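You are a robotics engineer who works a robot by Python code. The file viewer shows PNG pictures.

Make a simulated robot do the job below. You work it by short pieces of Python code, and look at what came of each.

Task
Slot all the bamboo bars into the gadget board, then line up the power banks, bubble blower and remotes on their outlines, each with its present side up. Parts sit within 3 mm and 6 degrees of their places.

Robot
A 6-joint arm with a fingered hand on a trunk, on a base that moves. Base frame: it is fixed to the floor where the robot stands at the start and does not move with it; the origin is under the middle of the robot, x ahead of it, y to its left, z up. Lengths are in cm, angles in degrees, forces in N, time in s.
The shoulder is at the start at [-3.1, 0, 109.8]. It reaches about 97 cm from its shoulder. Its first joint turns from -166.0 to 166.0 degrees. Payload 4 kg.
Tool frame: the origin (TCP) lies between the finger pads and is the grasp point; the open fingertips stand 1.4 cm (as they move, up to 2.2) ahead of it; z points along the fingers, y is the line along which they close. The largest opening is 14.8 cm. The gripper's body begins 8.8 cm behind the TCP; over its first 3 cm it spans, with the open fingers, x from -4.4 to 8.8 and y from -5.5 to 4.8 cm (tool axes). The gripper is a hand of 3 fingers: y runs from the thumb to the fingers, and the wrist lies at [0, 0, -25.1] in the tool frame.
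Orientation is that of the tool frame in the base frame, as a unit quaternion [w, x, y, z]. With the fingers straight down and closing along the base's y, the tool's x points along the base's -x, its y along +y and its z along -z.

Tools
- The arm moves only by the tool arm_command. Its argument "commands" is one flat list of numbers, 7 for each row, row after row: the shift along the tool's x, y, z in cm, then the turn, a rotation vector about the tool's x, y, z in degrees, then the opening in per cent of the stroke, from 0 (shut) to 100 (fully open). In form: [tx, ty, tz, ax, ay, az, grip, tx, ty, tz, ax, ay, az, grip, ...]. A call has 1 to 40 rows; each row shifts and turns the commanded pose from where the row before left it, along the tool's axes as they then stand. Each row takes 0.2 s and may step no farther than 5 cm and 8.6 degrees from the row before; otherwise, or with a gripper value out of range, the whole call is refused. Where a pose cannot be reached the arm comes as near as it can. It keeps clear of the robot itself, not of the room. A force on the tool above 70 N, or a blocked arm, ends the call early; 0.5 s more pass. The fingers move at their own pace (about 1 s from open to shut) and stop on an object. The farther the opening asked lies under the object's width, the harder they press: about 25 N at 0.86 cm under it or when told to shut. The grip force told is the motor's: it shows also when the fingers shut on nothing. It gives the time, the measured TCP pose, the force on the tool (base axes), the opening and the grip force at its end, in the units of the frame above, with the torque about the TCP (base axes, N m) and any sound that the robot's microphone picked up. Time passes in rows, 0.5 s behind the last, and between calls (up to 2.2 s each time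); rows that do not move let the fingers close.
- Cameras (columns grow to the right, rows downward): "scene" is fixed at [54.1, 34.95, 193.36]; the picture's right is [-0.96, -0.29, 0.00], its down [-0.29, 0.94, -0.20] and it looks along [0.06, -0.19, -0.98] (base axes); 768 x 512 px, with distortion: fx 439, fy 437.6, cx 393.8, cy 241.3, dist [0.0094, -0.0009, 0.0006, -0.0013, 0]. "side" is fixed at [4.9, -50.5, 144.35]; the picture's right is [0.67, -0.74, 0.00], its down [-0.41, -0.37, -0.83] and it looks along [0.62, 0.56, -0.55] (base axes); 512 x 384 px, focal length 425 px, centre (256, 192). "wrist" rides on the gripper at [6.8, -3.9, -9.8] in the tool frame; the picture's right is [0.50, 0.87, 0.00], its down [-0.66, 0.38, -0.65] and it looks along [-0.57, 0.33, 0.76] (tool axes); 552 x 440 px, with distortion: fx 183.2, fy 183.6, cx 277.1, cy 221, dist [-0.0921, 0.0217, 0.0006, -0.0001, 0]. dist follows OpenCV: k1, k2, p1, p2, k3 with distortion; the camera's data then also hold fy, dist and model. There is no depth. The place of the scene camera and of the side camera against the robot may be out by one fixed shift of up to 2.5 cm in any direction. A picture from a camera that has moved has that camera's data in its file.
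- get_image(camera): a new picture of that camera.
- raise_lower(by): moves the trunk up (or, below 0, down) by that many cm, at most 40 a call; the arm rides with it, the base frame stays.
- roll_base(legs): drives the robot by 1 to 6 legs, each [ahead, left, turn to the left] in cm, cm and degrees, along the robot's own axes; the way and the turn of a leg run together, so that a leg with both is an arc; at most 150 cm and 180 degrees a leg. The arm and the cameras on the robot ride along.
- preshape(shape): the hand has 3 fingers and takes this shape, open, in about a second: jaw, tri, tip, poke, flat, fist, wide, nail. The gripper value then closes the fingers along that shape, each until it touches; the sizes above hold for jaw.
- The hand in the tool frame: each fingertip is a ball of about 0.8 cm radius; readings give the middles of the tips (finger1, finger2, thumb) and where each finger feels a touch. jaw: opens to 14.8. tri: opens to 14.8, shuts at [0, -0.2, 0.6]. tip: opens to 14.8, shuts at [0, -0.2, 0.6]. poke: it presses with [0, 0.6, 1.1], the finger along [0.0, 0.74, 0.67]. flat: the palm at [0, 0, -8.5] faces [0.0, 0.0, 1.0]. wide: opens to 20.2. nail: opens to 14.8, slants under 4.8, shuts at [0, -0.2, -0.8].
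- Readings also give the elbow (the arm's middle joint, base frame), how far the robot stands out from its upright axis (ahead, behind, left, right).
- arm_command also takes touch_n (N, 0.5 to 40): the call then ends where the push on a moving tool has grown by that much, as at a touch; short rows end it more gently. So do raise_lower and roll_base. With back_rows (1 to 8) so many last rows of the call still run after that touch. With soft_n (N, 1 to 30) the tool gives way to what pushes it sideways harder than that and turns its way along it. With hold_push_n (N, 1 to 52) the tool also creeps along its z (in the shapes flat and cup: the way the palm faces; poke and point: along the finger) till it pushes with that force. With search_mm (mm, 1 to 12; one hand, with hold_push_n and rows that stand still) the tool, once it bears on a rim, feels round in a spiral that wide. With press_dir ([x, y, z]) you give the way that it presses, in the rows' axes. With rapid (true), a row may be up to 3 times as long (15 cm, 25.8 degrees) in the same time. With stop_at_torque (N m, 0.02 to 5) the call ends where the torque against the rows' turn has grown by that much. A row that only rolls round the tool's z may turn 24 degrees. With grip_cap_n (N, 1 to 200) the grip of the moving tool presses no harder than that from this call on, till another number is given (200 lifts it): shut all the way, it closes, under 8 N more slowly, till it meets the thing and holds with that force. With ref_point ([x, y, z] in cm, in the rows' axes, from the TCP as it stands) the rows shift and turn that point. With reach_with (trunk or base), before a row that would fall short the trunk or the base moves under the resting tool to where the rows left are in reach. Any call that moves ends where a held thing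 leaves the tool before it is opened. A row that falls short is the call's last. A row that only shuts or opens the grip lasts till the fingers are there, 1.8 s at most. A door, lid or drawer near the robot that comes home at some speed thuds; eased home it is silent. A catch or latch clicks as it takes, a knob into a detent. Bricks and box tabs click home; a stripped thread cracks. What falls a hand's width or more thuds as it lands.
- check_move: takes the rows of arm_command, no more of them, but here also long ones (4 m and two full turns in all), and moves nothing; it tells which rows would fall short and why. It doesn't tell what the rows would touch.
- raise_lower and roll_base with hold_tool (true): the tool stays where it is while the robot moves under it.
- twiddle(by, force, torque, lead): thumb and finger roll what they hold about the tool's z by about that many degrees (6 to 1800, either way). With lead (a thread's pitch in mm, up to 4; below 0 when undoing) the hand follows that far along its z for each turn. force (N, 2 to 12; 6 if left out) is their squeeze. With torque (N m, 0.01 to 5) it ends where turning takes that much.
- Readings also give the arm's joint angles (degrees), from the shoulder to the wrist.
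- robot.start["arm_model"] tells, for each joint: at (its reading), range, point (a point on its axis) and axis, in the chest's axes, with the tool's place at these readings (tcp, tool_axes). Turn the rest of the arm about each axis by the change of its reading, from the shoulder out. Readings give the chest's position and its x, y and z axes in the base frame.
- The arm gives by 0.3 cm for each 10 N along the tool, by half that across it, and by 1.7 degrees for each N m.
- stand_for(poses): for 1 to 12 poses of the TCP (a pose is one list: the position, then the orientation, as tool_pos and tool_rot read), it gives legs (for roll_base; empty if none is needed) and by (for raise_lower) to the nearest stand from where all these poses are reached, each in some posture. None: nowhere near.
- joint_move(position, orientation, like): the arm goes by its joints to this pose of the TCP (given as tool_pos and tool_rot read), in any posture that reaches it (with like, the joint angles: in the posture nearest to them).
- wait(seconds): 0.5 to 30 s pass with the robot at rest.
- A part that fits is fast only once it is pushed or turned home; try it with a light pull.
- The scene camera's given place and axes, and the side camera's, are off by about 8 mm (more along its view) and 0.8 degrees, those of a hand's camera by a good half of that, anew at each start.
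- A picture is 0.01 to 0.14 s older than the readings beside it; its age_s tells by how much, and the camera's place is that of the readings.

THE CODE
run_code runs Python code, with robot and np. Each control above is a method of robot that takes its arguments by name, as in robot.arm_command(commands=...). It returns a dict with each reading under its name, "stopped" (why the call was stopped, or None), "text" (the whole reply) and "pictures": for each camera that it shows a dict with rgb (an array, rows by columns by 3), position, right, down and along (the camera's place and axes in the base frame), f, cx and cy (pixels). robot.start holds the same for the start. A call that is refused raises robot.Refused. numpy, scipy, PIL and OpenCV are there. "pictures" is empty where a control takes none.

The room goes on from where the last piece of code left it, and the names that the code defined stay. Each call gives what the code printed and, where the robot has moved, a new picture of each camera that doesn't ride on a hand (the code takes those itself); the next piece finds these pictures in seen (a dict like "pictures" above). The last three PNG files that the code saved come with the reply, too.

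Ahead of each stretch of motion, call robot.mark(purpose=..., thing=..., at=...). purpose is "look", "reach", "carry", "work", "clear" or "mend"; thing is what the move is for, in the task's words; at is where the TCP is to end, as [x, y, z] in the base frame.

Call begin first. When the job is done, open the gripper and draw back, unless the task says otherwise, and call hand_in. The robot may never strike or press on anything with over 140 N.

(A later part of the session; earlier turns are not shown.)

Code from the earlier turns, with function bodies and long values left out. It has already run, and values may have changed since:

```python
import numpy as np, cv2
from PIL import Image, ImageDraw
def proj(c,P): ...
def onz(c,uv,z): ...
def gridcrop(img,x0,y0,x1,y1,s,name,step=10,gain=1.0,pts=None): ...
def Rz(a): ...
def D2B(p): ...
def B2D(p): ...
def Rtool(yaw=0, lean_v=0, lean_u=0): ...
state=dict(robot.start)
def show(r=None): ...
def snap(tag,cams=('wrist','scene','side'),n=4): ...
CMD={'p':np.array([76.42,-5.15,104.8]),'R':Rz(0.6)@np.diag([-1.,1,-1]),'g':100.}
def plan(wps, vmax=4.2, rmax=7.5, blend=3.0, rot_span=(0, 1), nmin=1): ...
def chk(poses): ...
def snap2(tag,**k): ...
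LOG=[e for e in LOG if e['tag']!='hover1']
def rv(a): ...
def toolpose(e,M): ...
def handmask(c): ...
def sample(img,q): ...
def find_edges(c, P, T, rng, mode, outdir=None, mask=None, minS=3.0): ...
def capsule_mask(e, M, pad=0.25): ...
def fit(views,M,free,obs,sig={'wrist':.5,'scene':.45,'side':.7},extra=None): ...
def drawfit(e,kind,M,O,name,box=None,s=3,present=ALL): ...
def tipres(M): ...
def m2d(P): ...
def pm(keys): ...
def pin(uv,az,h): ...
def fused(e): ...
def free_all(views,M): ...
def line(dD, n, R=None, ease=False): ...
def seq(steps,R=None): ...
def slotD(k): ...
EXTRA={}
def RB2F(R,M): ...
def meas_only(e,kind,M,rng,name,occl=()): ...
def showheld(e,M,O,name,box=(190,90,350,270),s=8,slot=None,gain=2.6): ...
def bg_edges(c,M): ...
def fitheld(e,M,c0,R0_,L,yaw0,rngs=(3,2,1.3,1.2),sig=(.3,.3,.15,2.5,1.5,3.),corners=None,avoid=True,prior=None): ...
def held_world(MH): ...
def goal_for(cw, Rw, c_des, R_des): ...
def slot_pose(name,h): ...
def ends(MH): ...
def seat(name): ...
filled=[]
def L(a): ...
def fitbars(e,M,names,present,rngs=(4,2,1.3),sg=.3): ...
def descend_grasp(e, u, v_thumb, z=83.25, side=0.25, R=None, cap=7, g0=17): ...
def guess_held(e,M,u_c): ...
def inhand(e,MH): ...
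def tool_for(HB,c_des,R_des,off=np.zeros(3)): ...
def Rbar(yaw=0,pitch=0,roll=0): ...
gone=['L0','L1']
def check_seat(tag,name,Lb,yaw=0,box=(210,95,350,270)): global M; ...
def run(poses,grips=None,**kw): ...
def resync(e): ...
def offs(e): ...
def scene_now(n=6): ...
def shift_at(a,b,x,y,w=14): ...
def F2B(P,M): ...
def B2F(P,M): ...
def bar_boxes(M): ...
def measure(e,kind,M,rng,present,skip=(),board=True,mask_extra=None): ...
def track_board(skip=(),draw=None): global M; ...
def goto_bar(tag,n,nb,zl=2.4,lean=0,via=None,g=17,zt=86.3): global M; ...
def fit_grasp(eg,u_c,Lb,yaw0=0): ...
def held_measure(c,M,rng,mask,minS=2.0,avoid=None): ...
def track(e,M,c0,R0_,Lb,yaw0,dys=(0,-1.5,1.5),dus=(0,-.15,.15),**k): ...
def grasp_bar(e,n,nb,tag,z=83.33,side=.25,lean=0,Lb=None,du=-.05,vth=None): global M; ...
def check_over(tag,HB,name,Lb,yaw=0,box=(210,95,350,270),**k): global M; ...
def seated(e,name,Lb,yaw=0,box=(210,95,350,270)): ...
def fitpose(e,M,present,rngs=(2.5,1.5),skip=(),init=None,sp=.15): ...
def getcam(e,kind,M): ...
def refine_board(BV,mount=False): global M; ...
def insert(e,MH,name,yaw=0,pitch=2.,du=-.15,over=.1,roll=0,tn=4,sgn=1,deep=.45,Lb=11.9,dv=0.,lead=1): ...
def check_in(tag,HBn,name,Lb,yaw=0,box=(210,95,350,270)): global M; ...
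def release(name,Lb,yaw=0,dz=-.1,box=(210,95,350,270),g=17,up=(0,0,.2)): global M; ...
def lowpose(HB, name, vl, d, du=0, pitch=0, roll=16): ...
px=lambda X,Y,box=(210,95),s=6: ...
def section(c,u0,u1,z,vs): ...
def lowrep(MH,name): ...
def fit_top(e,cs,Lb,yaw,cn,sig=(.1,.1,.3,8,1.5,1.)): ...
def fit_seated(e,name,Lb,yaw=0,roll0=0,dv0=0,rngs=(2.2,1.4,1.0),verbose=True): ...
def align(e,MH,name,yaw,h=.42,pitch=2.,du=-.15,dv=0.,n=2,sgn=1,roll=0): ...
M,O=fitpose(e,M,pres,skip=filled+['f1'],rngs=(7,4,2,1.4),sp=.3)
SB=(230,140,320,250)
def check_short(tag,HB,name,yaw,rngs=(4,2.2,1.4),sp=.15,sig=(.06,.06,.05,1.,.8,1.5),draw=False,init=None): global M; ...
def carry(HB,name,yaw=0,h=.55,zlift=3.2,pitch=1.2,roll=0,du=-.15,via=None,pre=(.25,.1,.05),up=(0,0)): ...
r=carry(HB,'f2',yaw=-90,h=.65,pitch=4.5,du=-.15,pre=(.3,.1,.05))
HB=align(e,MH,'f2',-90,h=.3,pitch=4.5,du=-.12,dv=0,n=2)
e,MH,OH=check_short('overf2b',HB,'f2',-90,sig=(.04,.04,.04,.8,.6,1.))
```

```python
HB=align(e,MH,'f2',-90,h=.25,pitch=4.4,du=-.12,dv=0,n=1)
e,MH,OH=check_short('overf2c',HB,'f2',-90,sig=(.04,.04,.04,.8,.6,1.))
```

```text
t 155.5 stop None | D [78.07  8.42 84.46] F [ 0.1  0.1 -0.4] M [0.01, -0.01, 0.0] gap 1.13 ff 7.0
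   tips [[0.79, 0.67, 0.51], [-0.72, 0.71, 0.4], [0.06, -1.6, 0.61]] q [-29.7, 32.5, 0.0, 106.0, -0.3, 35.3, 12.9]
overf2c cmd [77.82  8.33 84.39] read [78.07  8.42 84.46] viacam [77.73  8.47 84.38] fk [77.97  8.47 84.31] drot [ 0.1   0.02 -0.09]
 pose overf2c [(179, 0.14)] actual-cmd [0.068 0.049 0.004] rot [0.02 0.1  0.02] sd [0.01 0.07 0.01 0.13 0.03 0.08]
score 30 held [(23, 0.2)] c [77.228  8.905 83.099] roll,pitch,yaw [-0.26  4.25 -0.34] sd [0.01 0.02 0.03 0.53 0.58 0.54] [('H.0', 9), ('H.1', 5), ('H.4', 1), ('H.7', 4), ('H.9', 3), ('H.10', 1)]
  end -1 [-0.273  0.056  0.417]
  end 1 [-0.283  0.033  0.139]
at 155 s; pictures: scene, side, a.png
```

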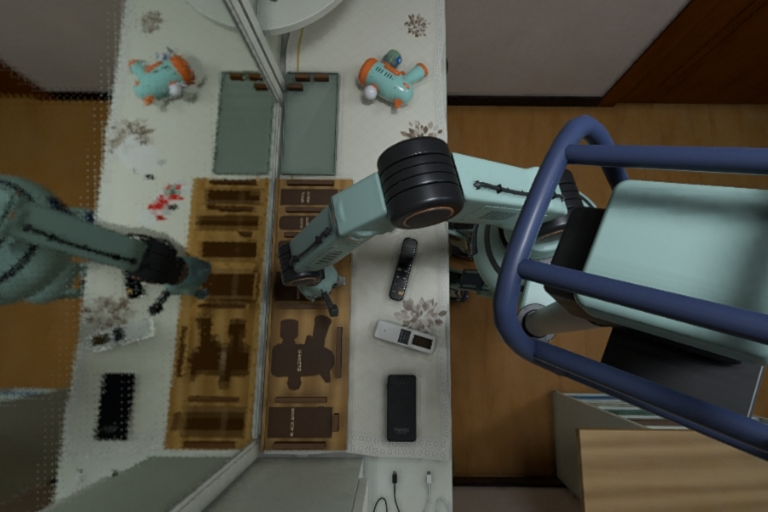

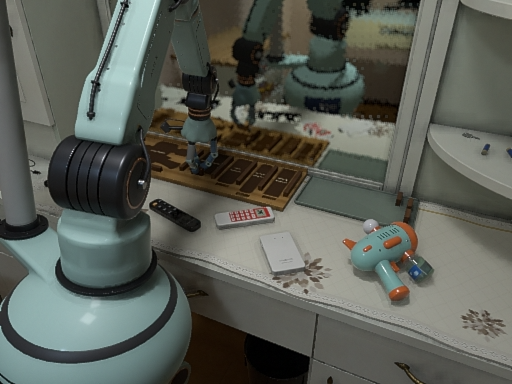

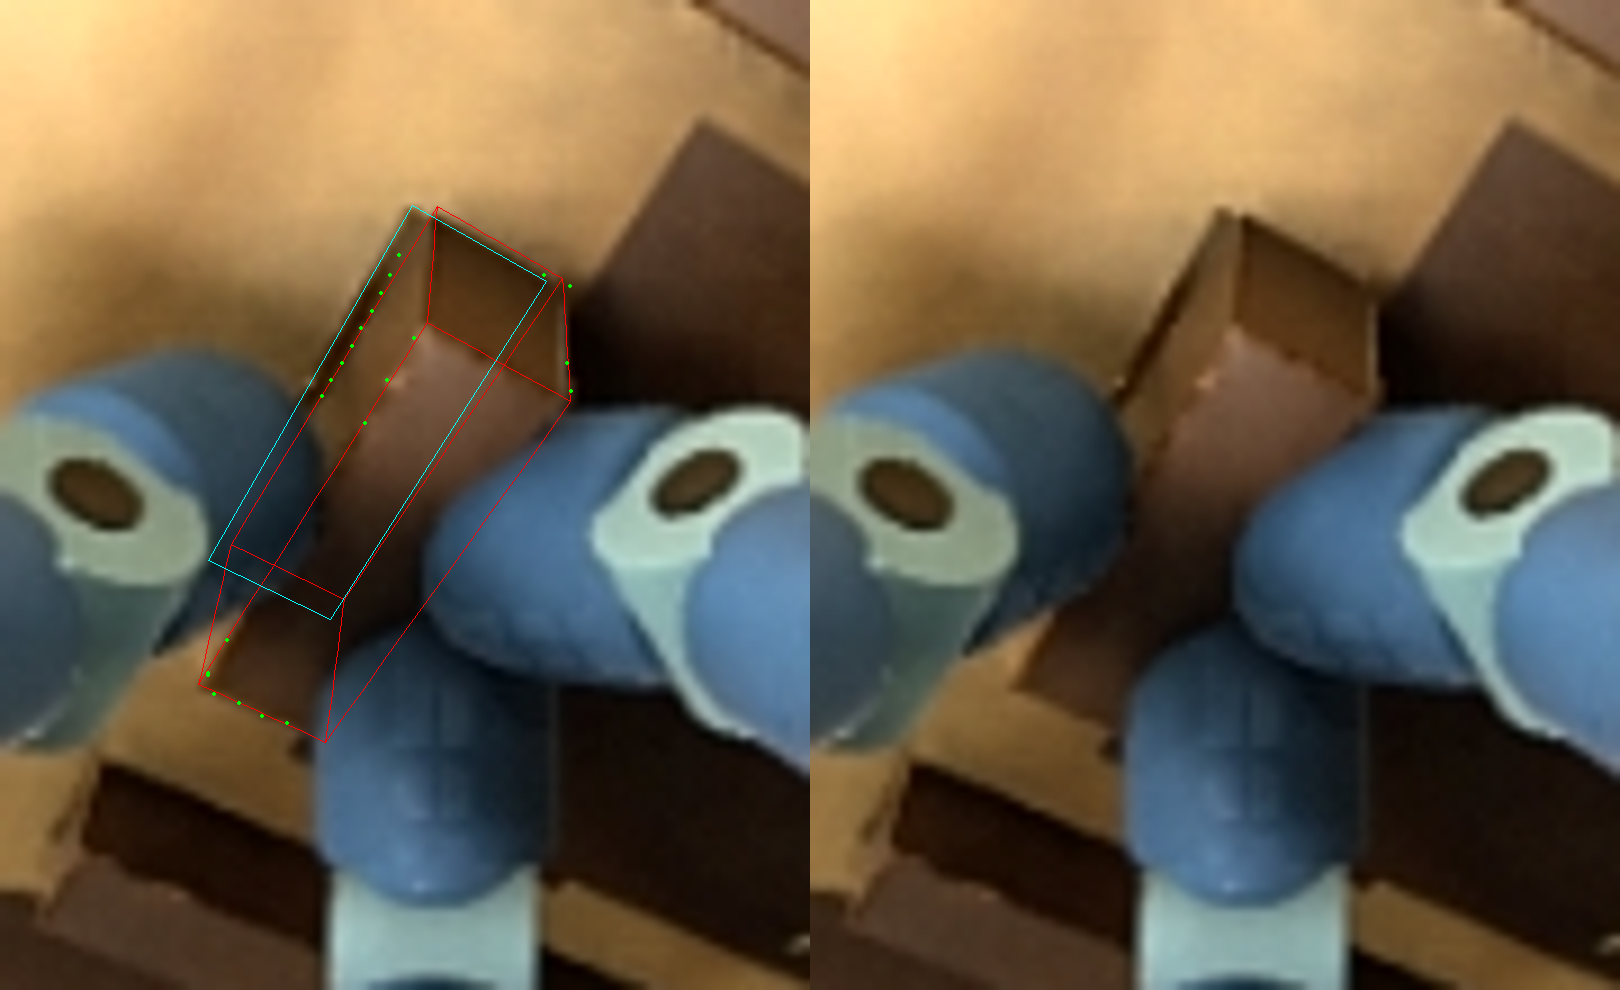

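```python
def insert_s(e,MH,name,yaw,pitch=4.4,du=-.17,over=.19,tn=3.5,deep=.52,dv=0.,roll=0):
    resync(e);HBn=inhand(e,MH);ax=Rbar(yaw)[:,0];ay=Rbar(yaw)[:,1];k=M['bS']/2*np.radians(pitch)
    def P(h,d,pt): return tool_for(HBn,slot_pose(name,h)+ax*d+ay*dv,Rbar(yaw,pt,roll))
    ps=[P(k+.2,du,pitch),P(k,du,pitch),P(0.0,du,pitch),P(-k+.05,du+.04,pitch),P(-k+.05,over*.5,pitch),P(-k+.03,over,pitch),P(-k-.08,over,pitch*.85),P(-deep,over*.55,pitch*.5)]
    if ps[0][0][2]>CMD['p'][2]-.05: ps=ps[1:]
    robot.mark(purpose='carry',thing='bamboo bar',at=L(ps[-1][0]))
    r=run(ps,0,touch_n=tn);show();print(r.get('touch'));return r,HBn
r,HBn=insert_s(e,MH,'f2',-90,dv=-.015)
e,MH,OH=check_short('inf2',HBn,'f2',-90,sig=(.08,.08,.07,2,3,2.))
```

```text
STOPPED: stopped in row 7: the force on the tool changed by as much as was asked; the commanded pos
t 157.8 stop stopped in row 7: the force on the tool changed by as much as was asked; the commanded pose now lies on the row's line, as far along as the tool got | D [77.83  8.19 83.57] F [ 1.4  0.7 -0.2] M [0.03, -0.04, -0.02] gap 1.2 ff 7.2
   tips [[0.72, 0.69, 0.38], [-0.57, 0.66, 0.43], [0.06, -1.6, 0.61]] q [-30.3, 33.1, 0.0, 106.5, -3.5, 34.1, 15.7]
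[[0.41, 0.3, 0.61], [-0.34, 0.27, 0.53], [0.0, -1.02, 0.61]]
inf2 cmd [77.82  8.12 83.62] read [77.83  8.19 83.57] viacam [77.54  8.15 83.5 ] fk [77.84  8.25 83.6 ] drot [ 0.43 -0.2   0.15]
 pose inf2 [(179, 0.13)] actual-cmd [-0.043  0.025 -0.032] rot [ 0.3  -0.23  0.02] sd [0.01 0.07 0.01 0.12 0.03 0.08]
score 21 held [(15, 0.28)] c [77.173  8.684 82.298] roll,pitch,yaw [ 1.7   1.93 -0.05] sd [0.02 0.04 0.06 1.   2.67 0.73] [('H.0', 1), ('H.1', 6), ('H.7', 4), ('H.9', 2), ('H.10', 2)]
  end -1 [-0.014  0.026 -0.461]
  end 1 [-0.016  0.024 -0.588]
at 158 s; pictures: scene, side, a.png
```

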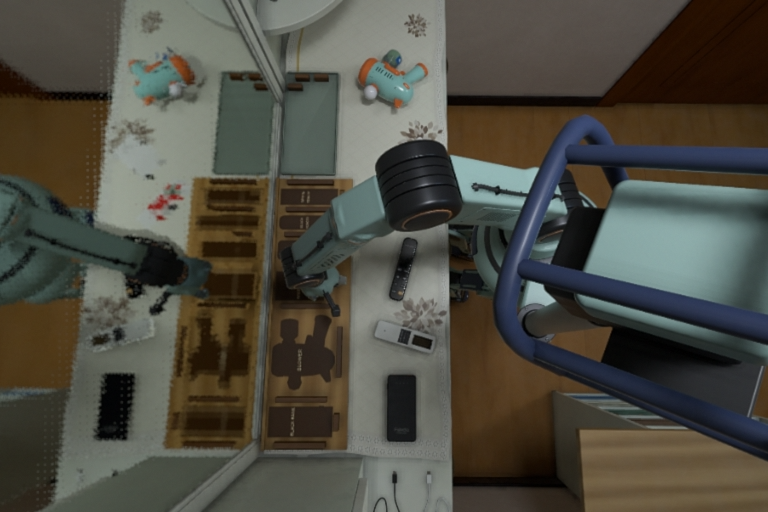

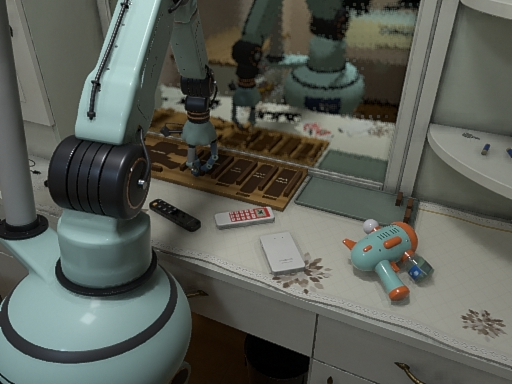

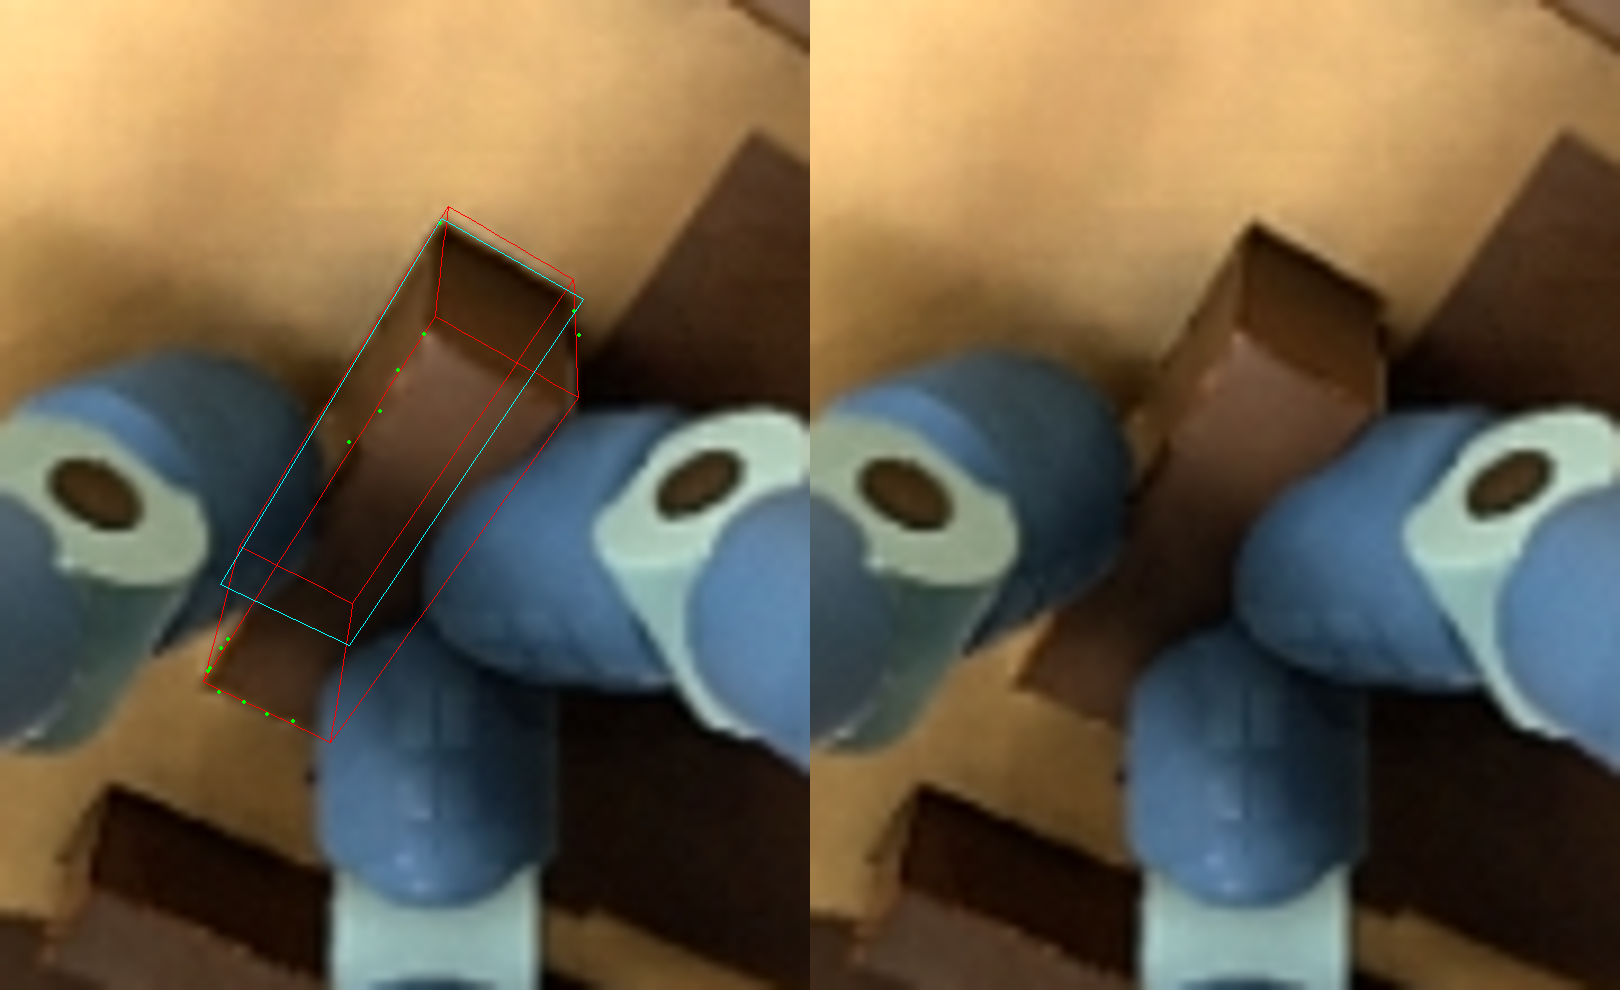

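```python
e,ok=release('f2',M['bS'],yaw=-90,dz=-.05,box=SB)
M2,O2=fit_seated(e,'f2',M['bS'],yaw=-90)
cs_=getcam(LOG[0],'side',M);sd=snap('sidechk',cams=('side','scene'),n=6)
Image.fromarray(np.clip(sd['side']['rgb'][60:260,340:512]*1.5,0,255).astype(np.uint8)).resize((172*6,200*6),Image.BICUBIC).save('b.png')
Image.fromarray(np.clip(sd['scene']['rgb'][0:130,200:400]*1.5,0,255).astype(np.uint8)).resize((200*6,130*6),Image.BICUBIC).save('c.png')
```

```text
t 159.4 stop None | D [77.78  8.09 83.75] F [-0.5  0.4 -0.6] M [0.02, -0.01, 0.03] gap 2.37 ff 0.1
   tips [[1.73, 1.01, 0.65], [-1.74, 1.02, 0.45], [0.05, -1.93, 0.61]] q [-30.2, 32.8, 0.0, 106.8, -3.5, 34.1, 15.6]
relf268 cmd [77.82  8.12 83.77] read [77.78  8.09 83.75] viacam [77.54  8.04 83.7 ] fk [77.73  8.12 83.73] drot [ 0.43 -0.2   0.15]
 pose relf268 [(187, 0.13)] actual-cmd [-0.137 -0.05  -0.067] rot [ 0.31 -0.34  0.04] sd [0.01 0.07 0.01 0.12 0.03 0.07]
  seated top edges {'H.1': (10, 1.45), 'H.3': (11, 0.99), 'H.7': (4, 0.37)}
f2 [(26, 0.23)] off [-0.017 -0.04   0.009] rpy [ 4.13 -0.13  0.26] sd [0.06 2.97 0.08 0.98 0.11 0.46] [('H.1', 10), ('H.3', 10), ('H.7', 4), ('H.10', 2)]
at 159 s; pictures: scene, side, a.png, b.png, c.png
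```

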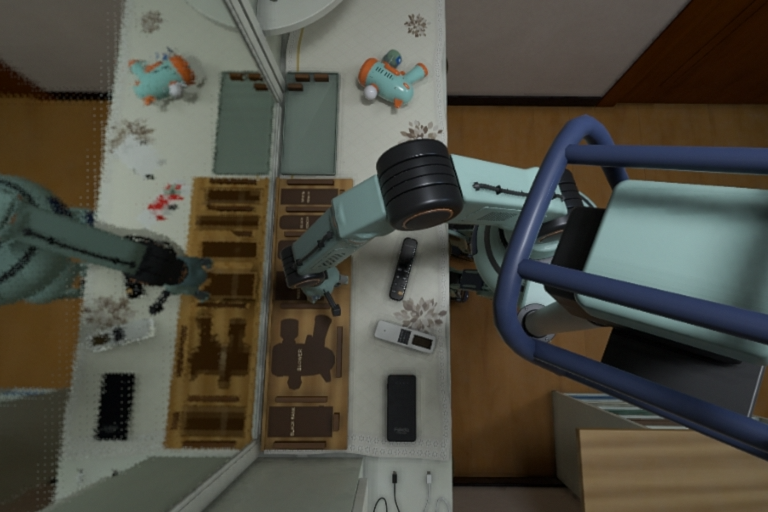

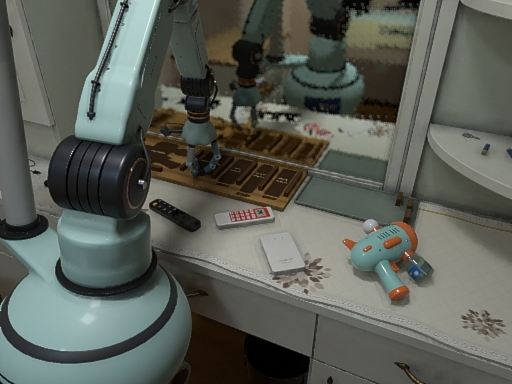

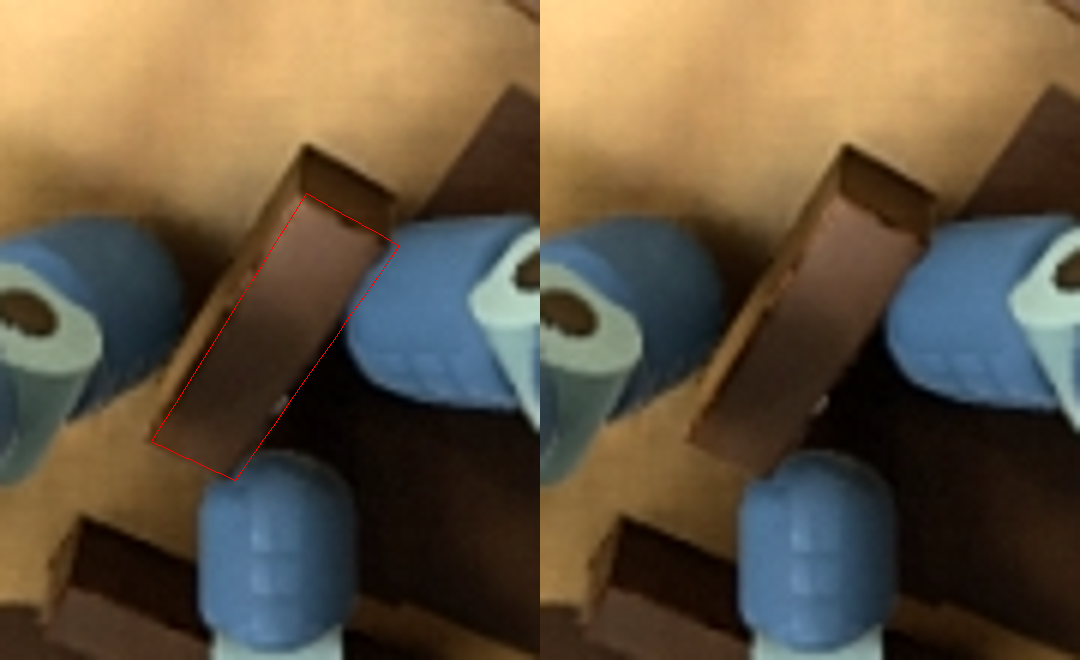

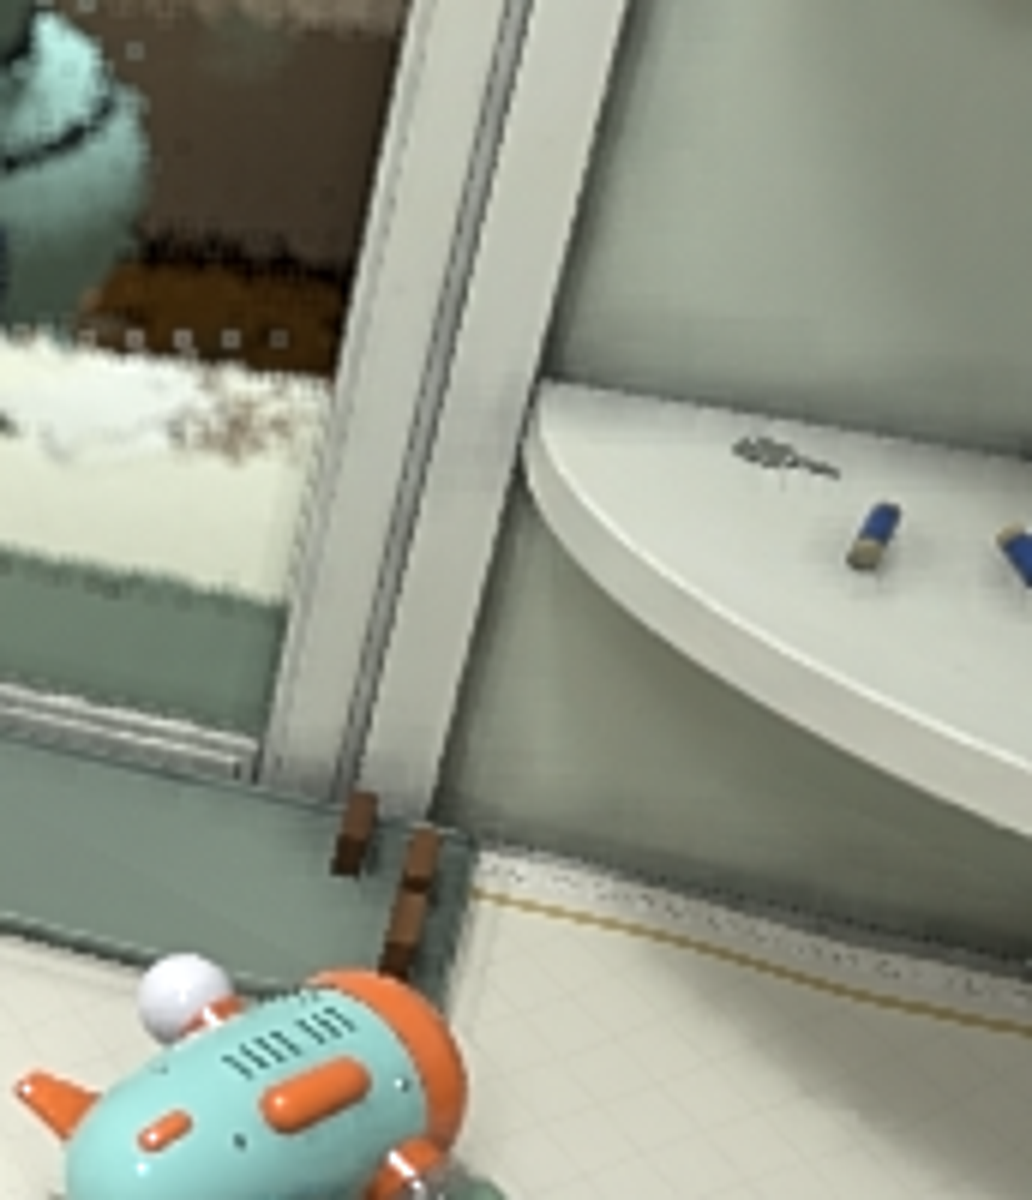

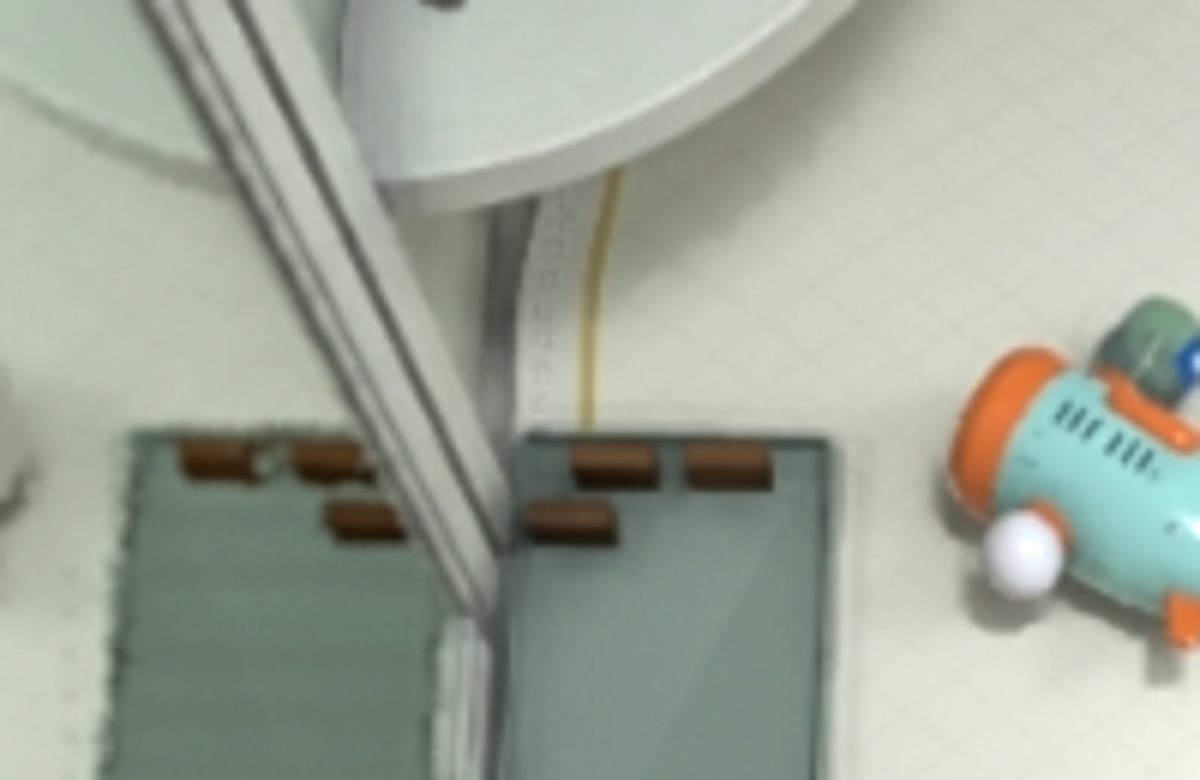

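```python
seat('f2');resync(e)
csc=getcam(LOG[0],'scene',M);csd=getcam(LOG[0],'side',M)
A=[px(X,Y,(340,60),6) for X,Y in[(540,385),(537,440),(565,495),(620,555),(720,632),(880,715),(1030,778)]]
Bq=[px(X,Y,(200,0),6) for X,Y in[(385,187),(500,165),(650,105),(800,8)]]
for z in(98,100,102,104):
    print(z,np.round([B2D(onz(csd,a,z))[:2] for a in A],1).tolist(),'|',np.round([B2D(onz(csc,a,z))[:2] for a in Bq],1).tolist())
# post foot
for X,Y in[(258,785),(335,805),(360,808),(428,822),(445,825)]: print(np.round(B2D(onz(csd,px(X,Y,(340,60),6),81.3)),1),end=' ')
print()
for X,Y in[(465,612),(495,590),(510,545),(510,500),(487,400)]: print(np.round(B2D(onz(csc,px(X,Y,(200,0),6),80.3)),1),end=' ')
ee=[x for x in LOG if x['tag']=='hov10'][0];c=getcam(ee,'wrist',M)
# ortho on the vertical plane u=const from wrist and side
def vortho(c,u,v0,v1,z0,z1,s=40):
    V,Z=np.meshgrid(np.arange(v1,v0,-1/s),np.arange(z1,z0,-1/s));P=np.stack([np.full(V.shape,u),V,Z],-1).reshape(-1,3);q=proj(c,D2B(P)).astype(np.float32)
    return cv2.remap(c['rgb'].astype(np.float32),q[:,0].reshape(V.shape),q[:,1].reshape(V.shape),cv2.INTER_CUBIC)
ee2=[x for x in LOG if x['tag']=='hov7'][0];c2=getcam(ee2,'wrist',M)
ims=[np.concatenate([vortho(k,u,-52,-38,80,88) for k in(c,c2,csd)],1) for u in(91,91.7,92.4)]
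Image.fromarray(np.clip(np.concatenate(ims,0)*1.7,0,255).astype(np.uint8)).save('a.png')
```

```text
98 [[101.7, -48.4], [96.0, -48.9], [91.2, -50.5], [86.7, -52.9], [82.0, -56.7], [78.2, -62.0], [75.9, -66.6]] | [[92.8, -51.0], [88.3, -52.0], [82.4, -54.9], [76.6, -59.4]]
100 [[96.9, -48.5], [91.4, -49.0], [86.8, -50.5], [82.6, -52.8], [78.0, -56.4], [74.4, -61.5], [72.2, -65.9]] | [[92.1, -49.5], [87.7, -50.6], [82.0, -53.3], [76.2, -57.8]]
102 [[92.1, -48.6], [86.9, -49.0], [82.5, -50.5], [78.4, -52.7], [74.1, -56.2], [70.6, -61.0], [68.5, -65.2]] | [[91.4, -48.0], [87.1, -49.1], [81.5, -51.8], [75.9, -56.1]]
104 [[87.3, -48.6], [82.3, -49.1], [78.1, -50.4], [74.3, -52.6], [70.1, -55.9], [66.8, -60.5], [64.8, -64.5]] | [[90.8, -46.6], [86.5, -47.6], [81.1, -50.2], [75.6, -54.5]]
[ 91.6 -41.   81.3] [ 91.4 -44.4  81.3] [ 91.6 -45.5  81.3] [ 91.7 -48.3  81.3] [ 91.8 -49.1  81.3] 
[ 93.6 -42.2  80.3] [ 92.3 -43.3  80.3] [ 91.8 -45.6  80.3] [ 91.9 -47.8  80.3] [ 93.3 -52.9  80.3]
at 159 s; pictures: a.png
```

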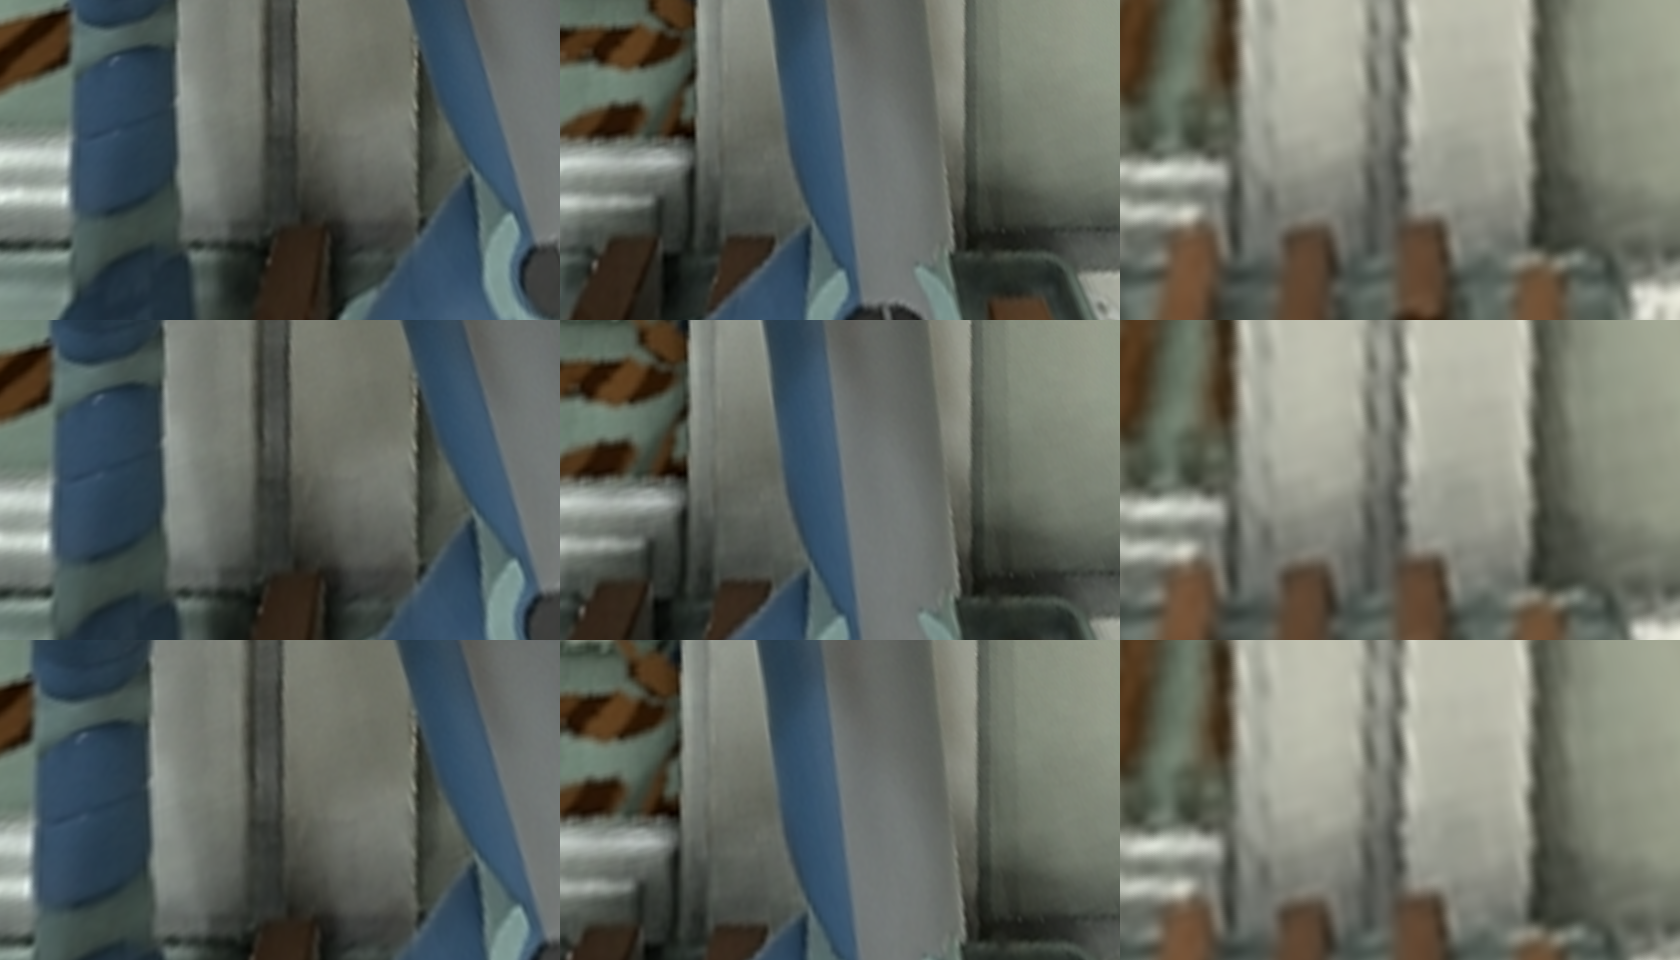

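```python
def tripod_pose(n,R,rho=1.84,zp=82.52,gap=.25,dv=0.):
    b=m2d(bar_boxes(M)[n][0]);T=np.array([[.866*rho,.5*rho,.6],[-.866*rho,.5*rho,.6],[0,-rho,.6]]);Tw=np.array([B2D(R@t) for t in T]);pm=(Tw[0]+Tw[1])/2
    return np.array([b[0]-M['bS']/2-.8-gap-Tw[2,0],b[1]+dv-pm[1],zp-pm[2]]),Tw
Rt=Rtool(yaw=-90,lean_v=-12,lean_u=10)
pg,Tw=tripod_pose('S2',Rt);print(np.round(pg,2),np.round(Tw+pg,2))
def handpts(p,R,rho=1.9):
    out={}
    for nm,d in(('f1',[.866,.5,0]),('f2',[-.866,.5,0]),('th',[0,-1,0])): out[nm]=np.round(p+B2D(R@(np.array(d)*4.9+[0,0,-3.2])),1).tolist()
    out['palm+y']=np.round(p+B2D(R@[0,4.8,-8.5]),1).tolist();out['w15']=np.round(p+B2D(R@[0,0,-16]),1).tolist();out['wrist']=np.round(p+B2D(R@[0,0,-25.1]),1).tolist();out['cam']=np.round(p+B2D(R@[6.8,-3.9,-9.8]),1).tolist()
    return out
print(handpts(pg,Rt))
c0=B2D(CMD['p']);hv=pg+[-.55,.1,2.2]
ps=plan([(D2B(c0+[0,0,2.2]),CMD['R']),(D2B(hv+[-2.5,7,1.6]),Rt),(D2B(hv+[-.3,.6,1.0]),Rt),(D2B(hv),Rt)],blend=1.8);ps+=[ps[-1]]*2;print(len(ps),chk(ps))
robot.mark(purpose='reach',thing='bamboo bar',at=L(D2B(pg)))
r=run(ps,14);show()
track_board()
e=snap2('hov11',cams=('wrist','side'))
M,O=fitpose(e,M,['S2','S3','S4']+list(EXTRA),skip=filled,rngs=(5,3,2,1.4),sp=.3)
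drawfit(e,'wrist',M,O,'c.png',(60,20,500,340),3)
```

```text
[ 87.31 -45.66  82.94] [[ 88.32 -44.2   82.19]
 [ 88.32 -47.31  82.85]
 [ 85.6  -45.85  82.05]]
{'f1': [89.2, -40.8, 85.6], 'f2': [89.2, -49.1, 87.3], 'th': [81.9, -45.2, 85.2], 'palm+y': [90.6, -43.8, 91.9], 'w15': [84.5, -42.4, 98.4], 'wrist': [83.0, -40.5, 107.1], 'cam': [81.8, -37.1, 90.3]}
18 every row is in reach
t 163.1 stop None | D [ 87.14 -45.44  84.94] F [ 0.2 -0.2 -0.5] M [-0.03, -0.02, -0.01] gap 2.01 ff 0.0
   tips [[1.61, 0.94, 0.55], [-1.61, 0.95, 0.62], [0.0, -1.83, 0.6]] q [18.7, 48.5, 0.0, 70.4, -1.5, 38.0, -34.7]
 board [(303, 0.09)] Fx 0.059 Fy -0.220 dyaw 0.353 [0.018 0.015 0.047]
hov11 cmd [ 86.76 -45.56  85.14] read [ 87.14 -45.44  84.94] viacam [ 87.12 -45.58  84.97] fk [ 87.17 -45.47  84.91] drot [0.24 0.28 0.27]
 pose hov11 [(56, 0.12)] actual-cmd [ 0.546  0.087 -0.206] rot [0.35 0.09 0.03] sd [0.02 0.23 0.03 0.2  0.04 0.19]
at 163 s; pictures: scene, side, c.png
```

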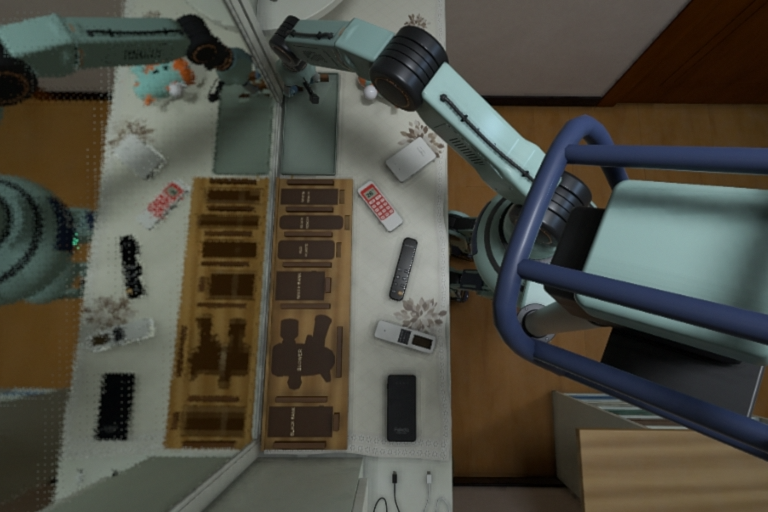

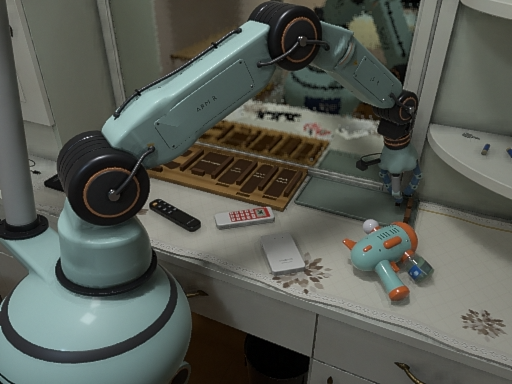

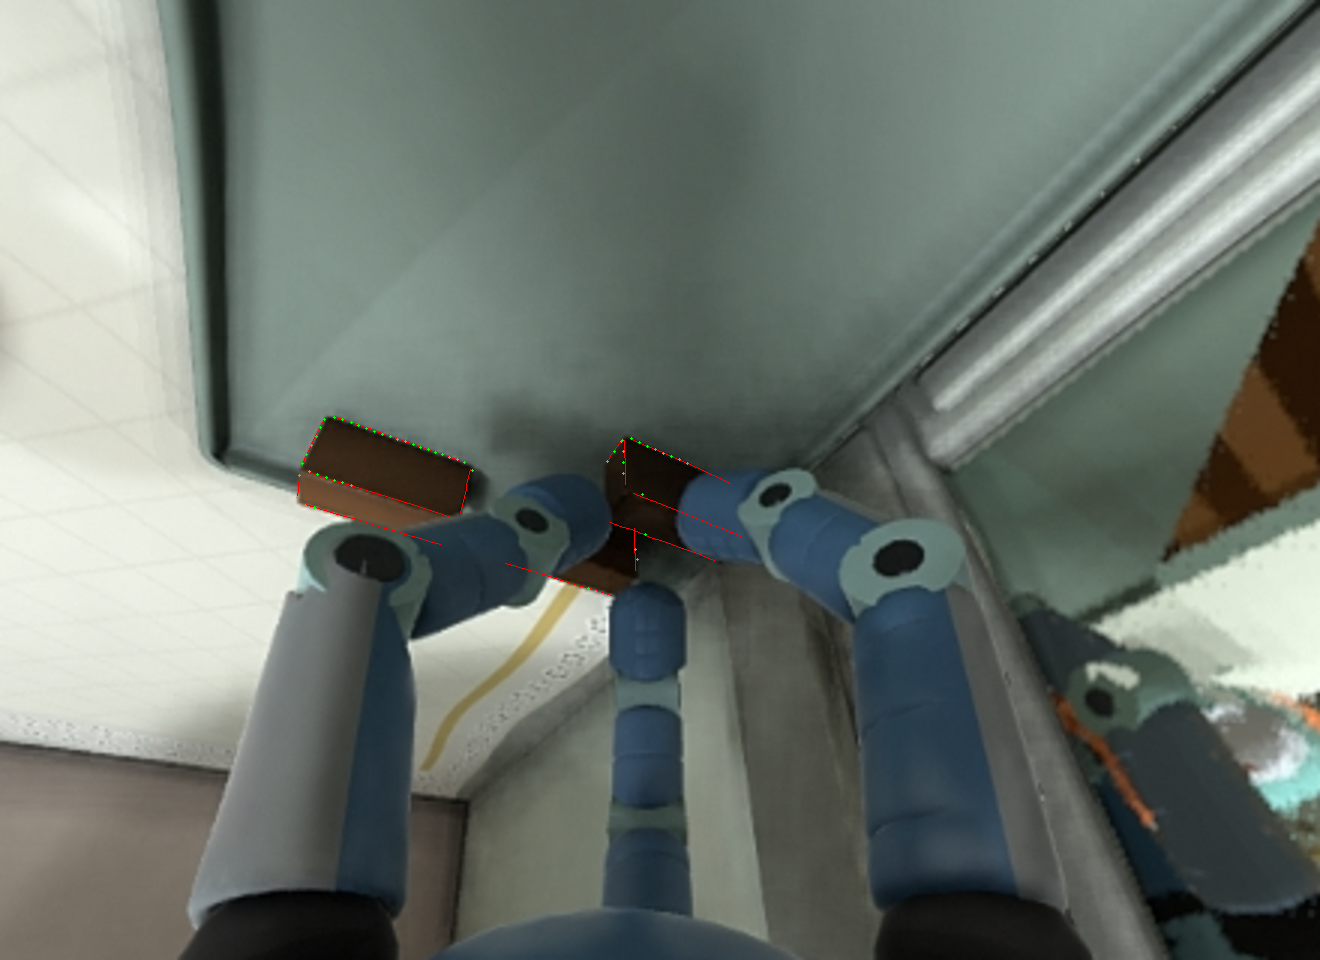

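```python
def grasp_tripod(e,n,R,tag,zp=82.52,gap=.2,dv=0.,refs=()):
    global M
    resync(e);pg,Tw=tripod_pose(n,R,zp=zp,gap=gap,dv=dv);c0=B2D(CMD['p'])
    W=[(c0+pg+[0,0,1.35])/2,pg+[0,0,1.25],pg+[0,0,.85],pg+[0,0,.45],pg+[0,0,.15],pg]
    r=run([(D2B(w),R) for w in W],14,touch_n=5,grip_cap_n=7);show()
    if r['stopped']: return None
    r=run([(CMD['p'],CMD['R'])]*3,0);show();print(r.get('touch'))
    e=snap2(tag,cams=('wrist',))
    M,O=fitpose(e,M,list(refs),skip=filled,rngs=(3,1.5))
    resync(e);pa,Ra=toolpose(e,M);print(np.round([B2D(pa+Ra@t) for t in np.array(state['fingertips'])],2))
    gridcrop(e['wrist']['rgb'],220,130,330,250,9,'a.png',gain=3.2)
    return e
e=grasp_tripod(e,'S2',Rt,'g11',refs=['S3','S4'])
```

```text
t 164.6 stop None | D [ 87.21 -45.73  83.22] F [ 0.9  0.3 -0.1] M [0.04, 0.0, 0.01] gap 2.01 ff 0.0
   tips [[1.61, 0.94, 0.55], [-1.61, 0.95, 0.62], [0.0, -1.83, 0.6]] q [18.6, 50.2, 0.0, 70.4, -2.3, 36.0, -34.0]
t 165.8 stop None | D [ 87.2  -45.72  83.24] F [ 0.5 -0.4  0.3] M [-0.02, 0.0, -0.02] gap 1.07 ff 7.0
   tips [[1.17, 0.55, 0.53], [-1.19, 0.49, 0.55], [-0.02, -1.1, 0.41]] q [18.6, 50.1, 0.0, 70.4, -2.3, 36.0, -34.0]
[[0.69, 0.55, 0.58], [-0.6, 0.56, 0.46], [0.05, -0.45, 0.61]]
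g11 cmd [ 87.36 -45.66  82.94] read [ 87.2  -45.72  83.24] viacam [ 87.09 -45.62  83.12] fk [ 87.2  -45.65  83.2 ] drot [-0.22  0.05  0.32]
 pose g11 [(40, 0.12)] actual-cmd [-0.117 -0.076  0.108] rot [-0.01  0.35  0.39] sd [0.02 0.24 0.08 0.2  0.06 0.23]
[[ 87.86 -44.68  82.38]
 [ 87.83 -47.    82.85]
 [ 86.23 -45.89  82.48]]
at 166 s; pictures: scene, side, a.png
```

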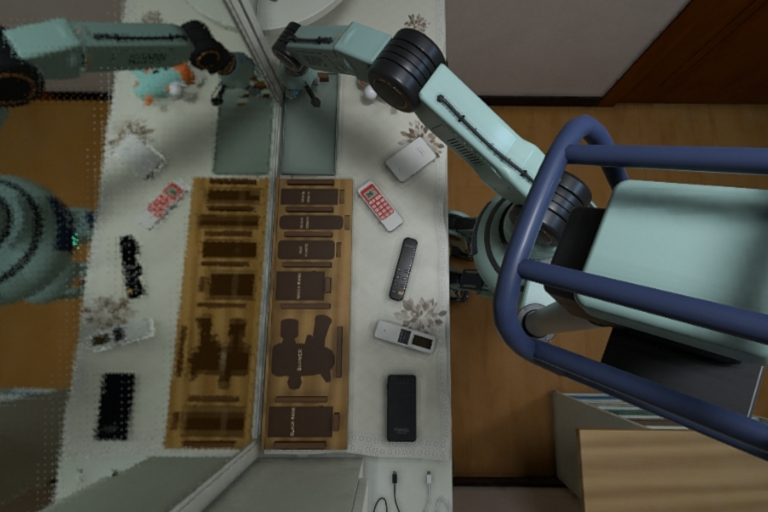

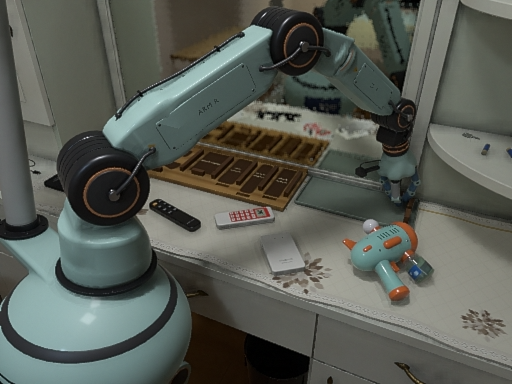

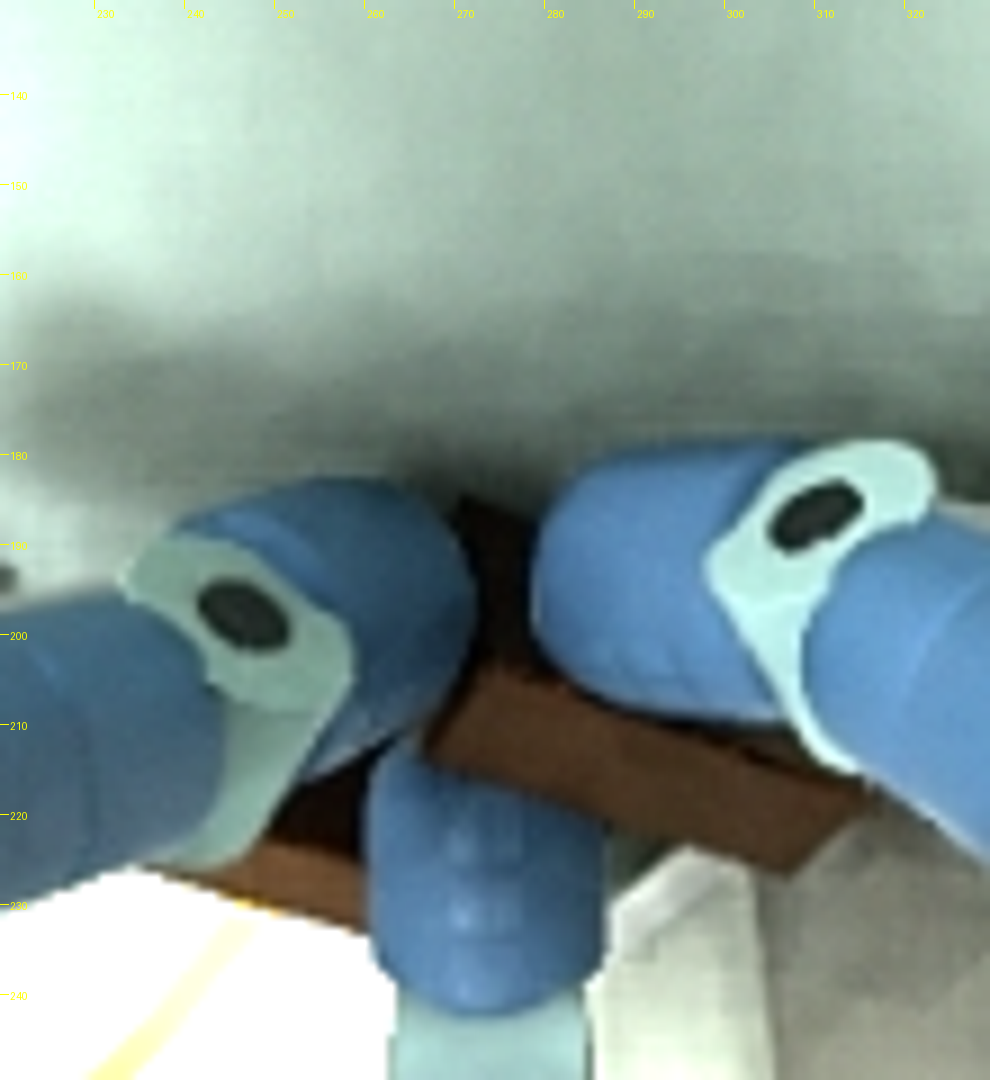

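```python
G=lambda X,Y:px(X,Y,(220,130),9)
cnT=[((-1,1,1),G(473,668)),((-1,-1,1),G(423,748)),((1,-1,1),G(790,880)),((1,1,1),G(877,798)),((-1,1,-1),G(464,494))]
c0=bar_boxes(M)['S2'][0]+[.3,-.05,.12]
MH,OH=fitheld(e,M,c0,Rz(-.5)@rv([-10,0,0]),M['bS'],0,sig=(.3,.15,.15,4,4,3.),rngs=(1.5,1.2,1.0),corners=cnT,avoid=False)
showheld(e,MH,OH,'a.png',s=9,box=(240,160,330,250))
HB=inhand(e,MH);print(np.round(HB[0],2),np.round(HB[1],3));gone.append('S2')
cw,Rw=held_world(MH);print([np.round(B2D(cw+Rw@(np.array(s)*[M['bS'],M['bw'],M['bh']]/2)),2) for s in[(-1,1,-1),(-1,-1,-1),(1,1,-1),(1,-1,-1),(1,1,1)]])
```

```text
[ 1.2 -1.1 -1.5  1.7  0.4 -0.1 -0.2 -0.1  0.3 -0.6]
 held [(18, 0.12)] c [ 88.122 -45.834  82.014] roll,pitch,yaw [-6.78 -1.65  1.61] sd [0.07 0.07 0.07 1.06 1.13 1.02] [('H.1', 7), ('H.2', 3), ('H.3', 4), ('H.7', 4)]
[-0.04  1.35  1.31] [[ 0.025  0.995 -0.092]
 [ 0.991 -0.013  0.137]
 [ 0.135 -0.094 -0.986]]
[array([ 86.93, -45.6 ,  80.87]), array([ 86.97, -46.77,  81.01]), array([ 90.68, -45.45,  80.97]), array([ 90.73, -46.62,  81.11]), array([ 90.62, -45.2 ,  83.02])]
at 166 s; pictures: a.png
```

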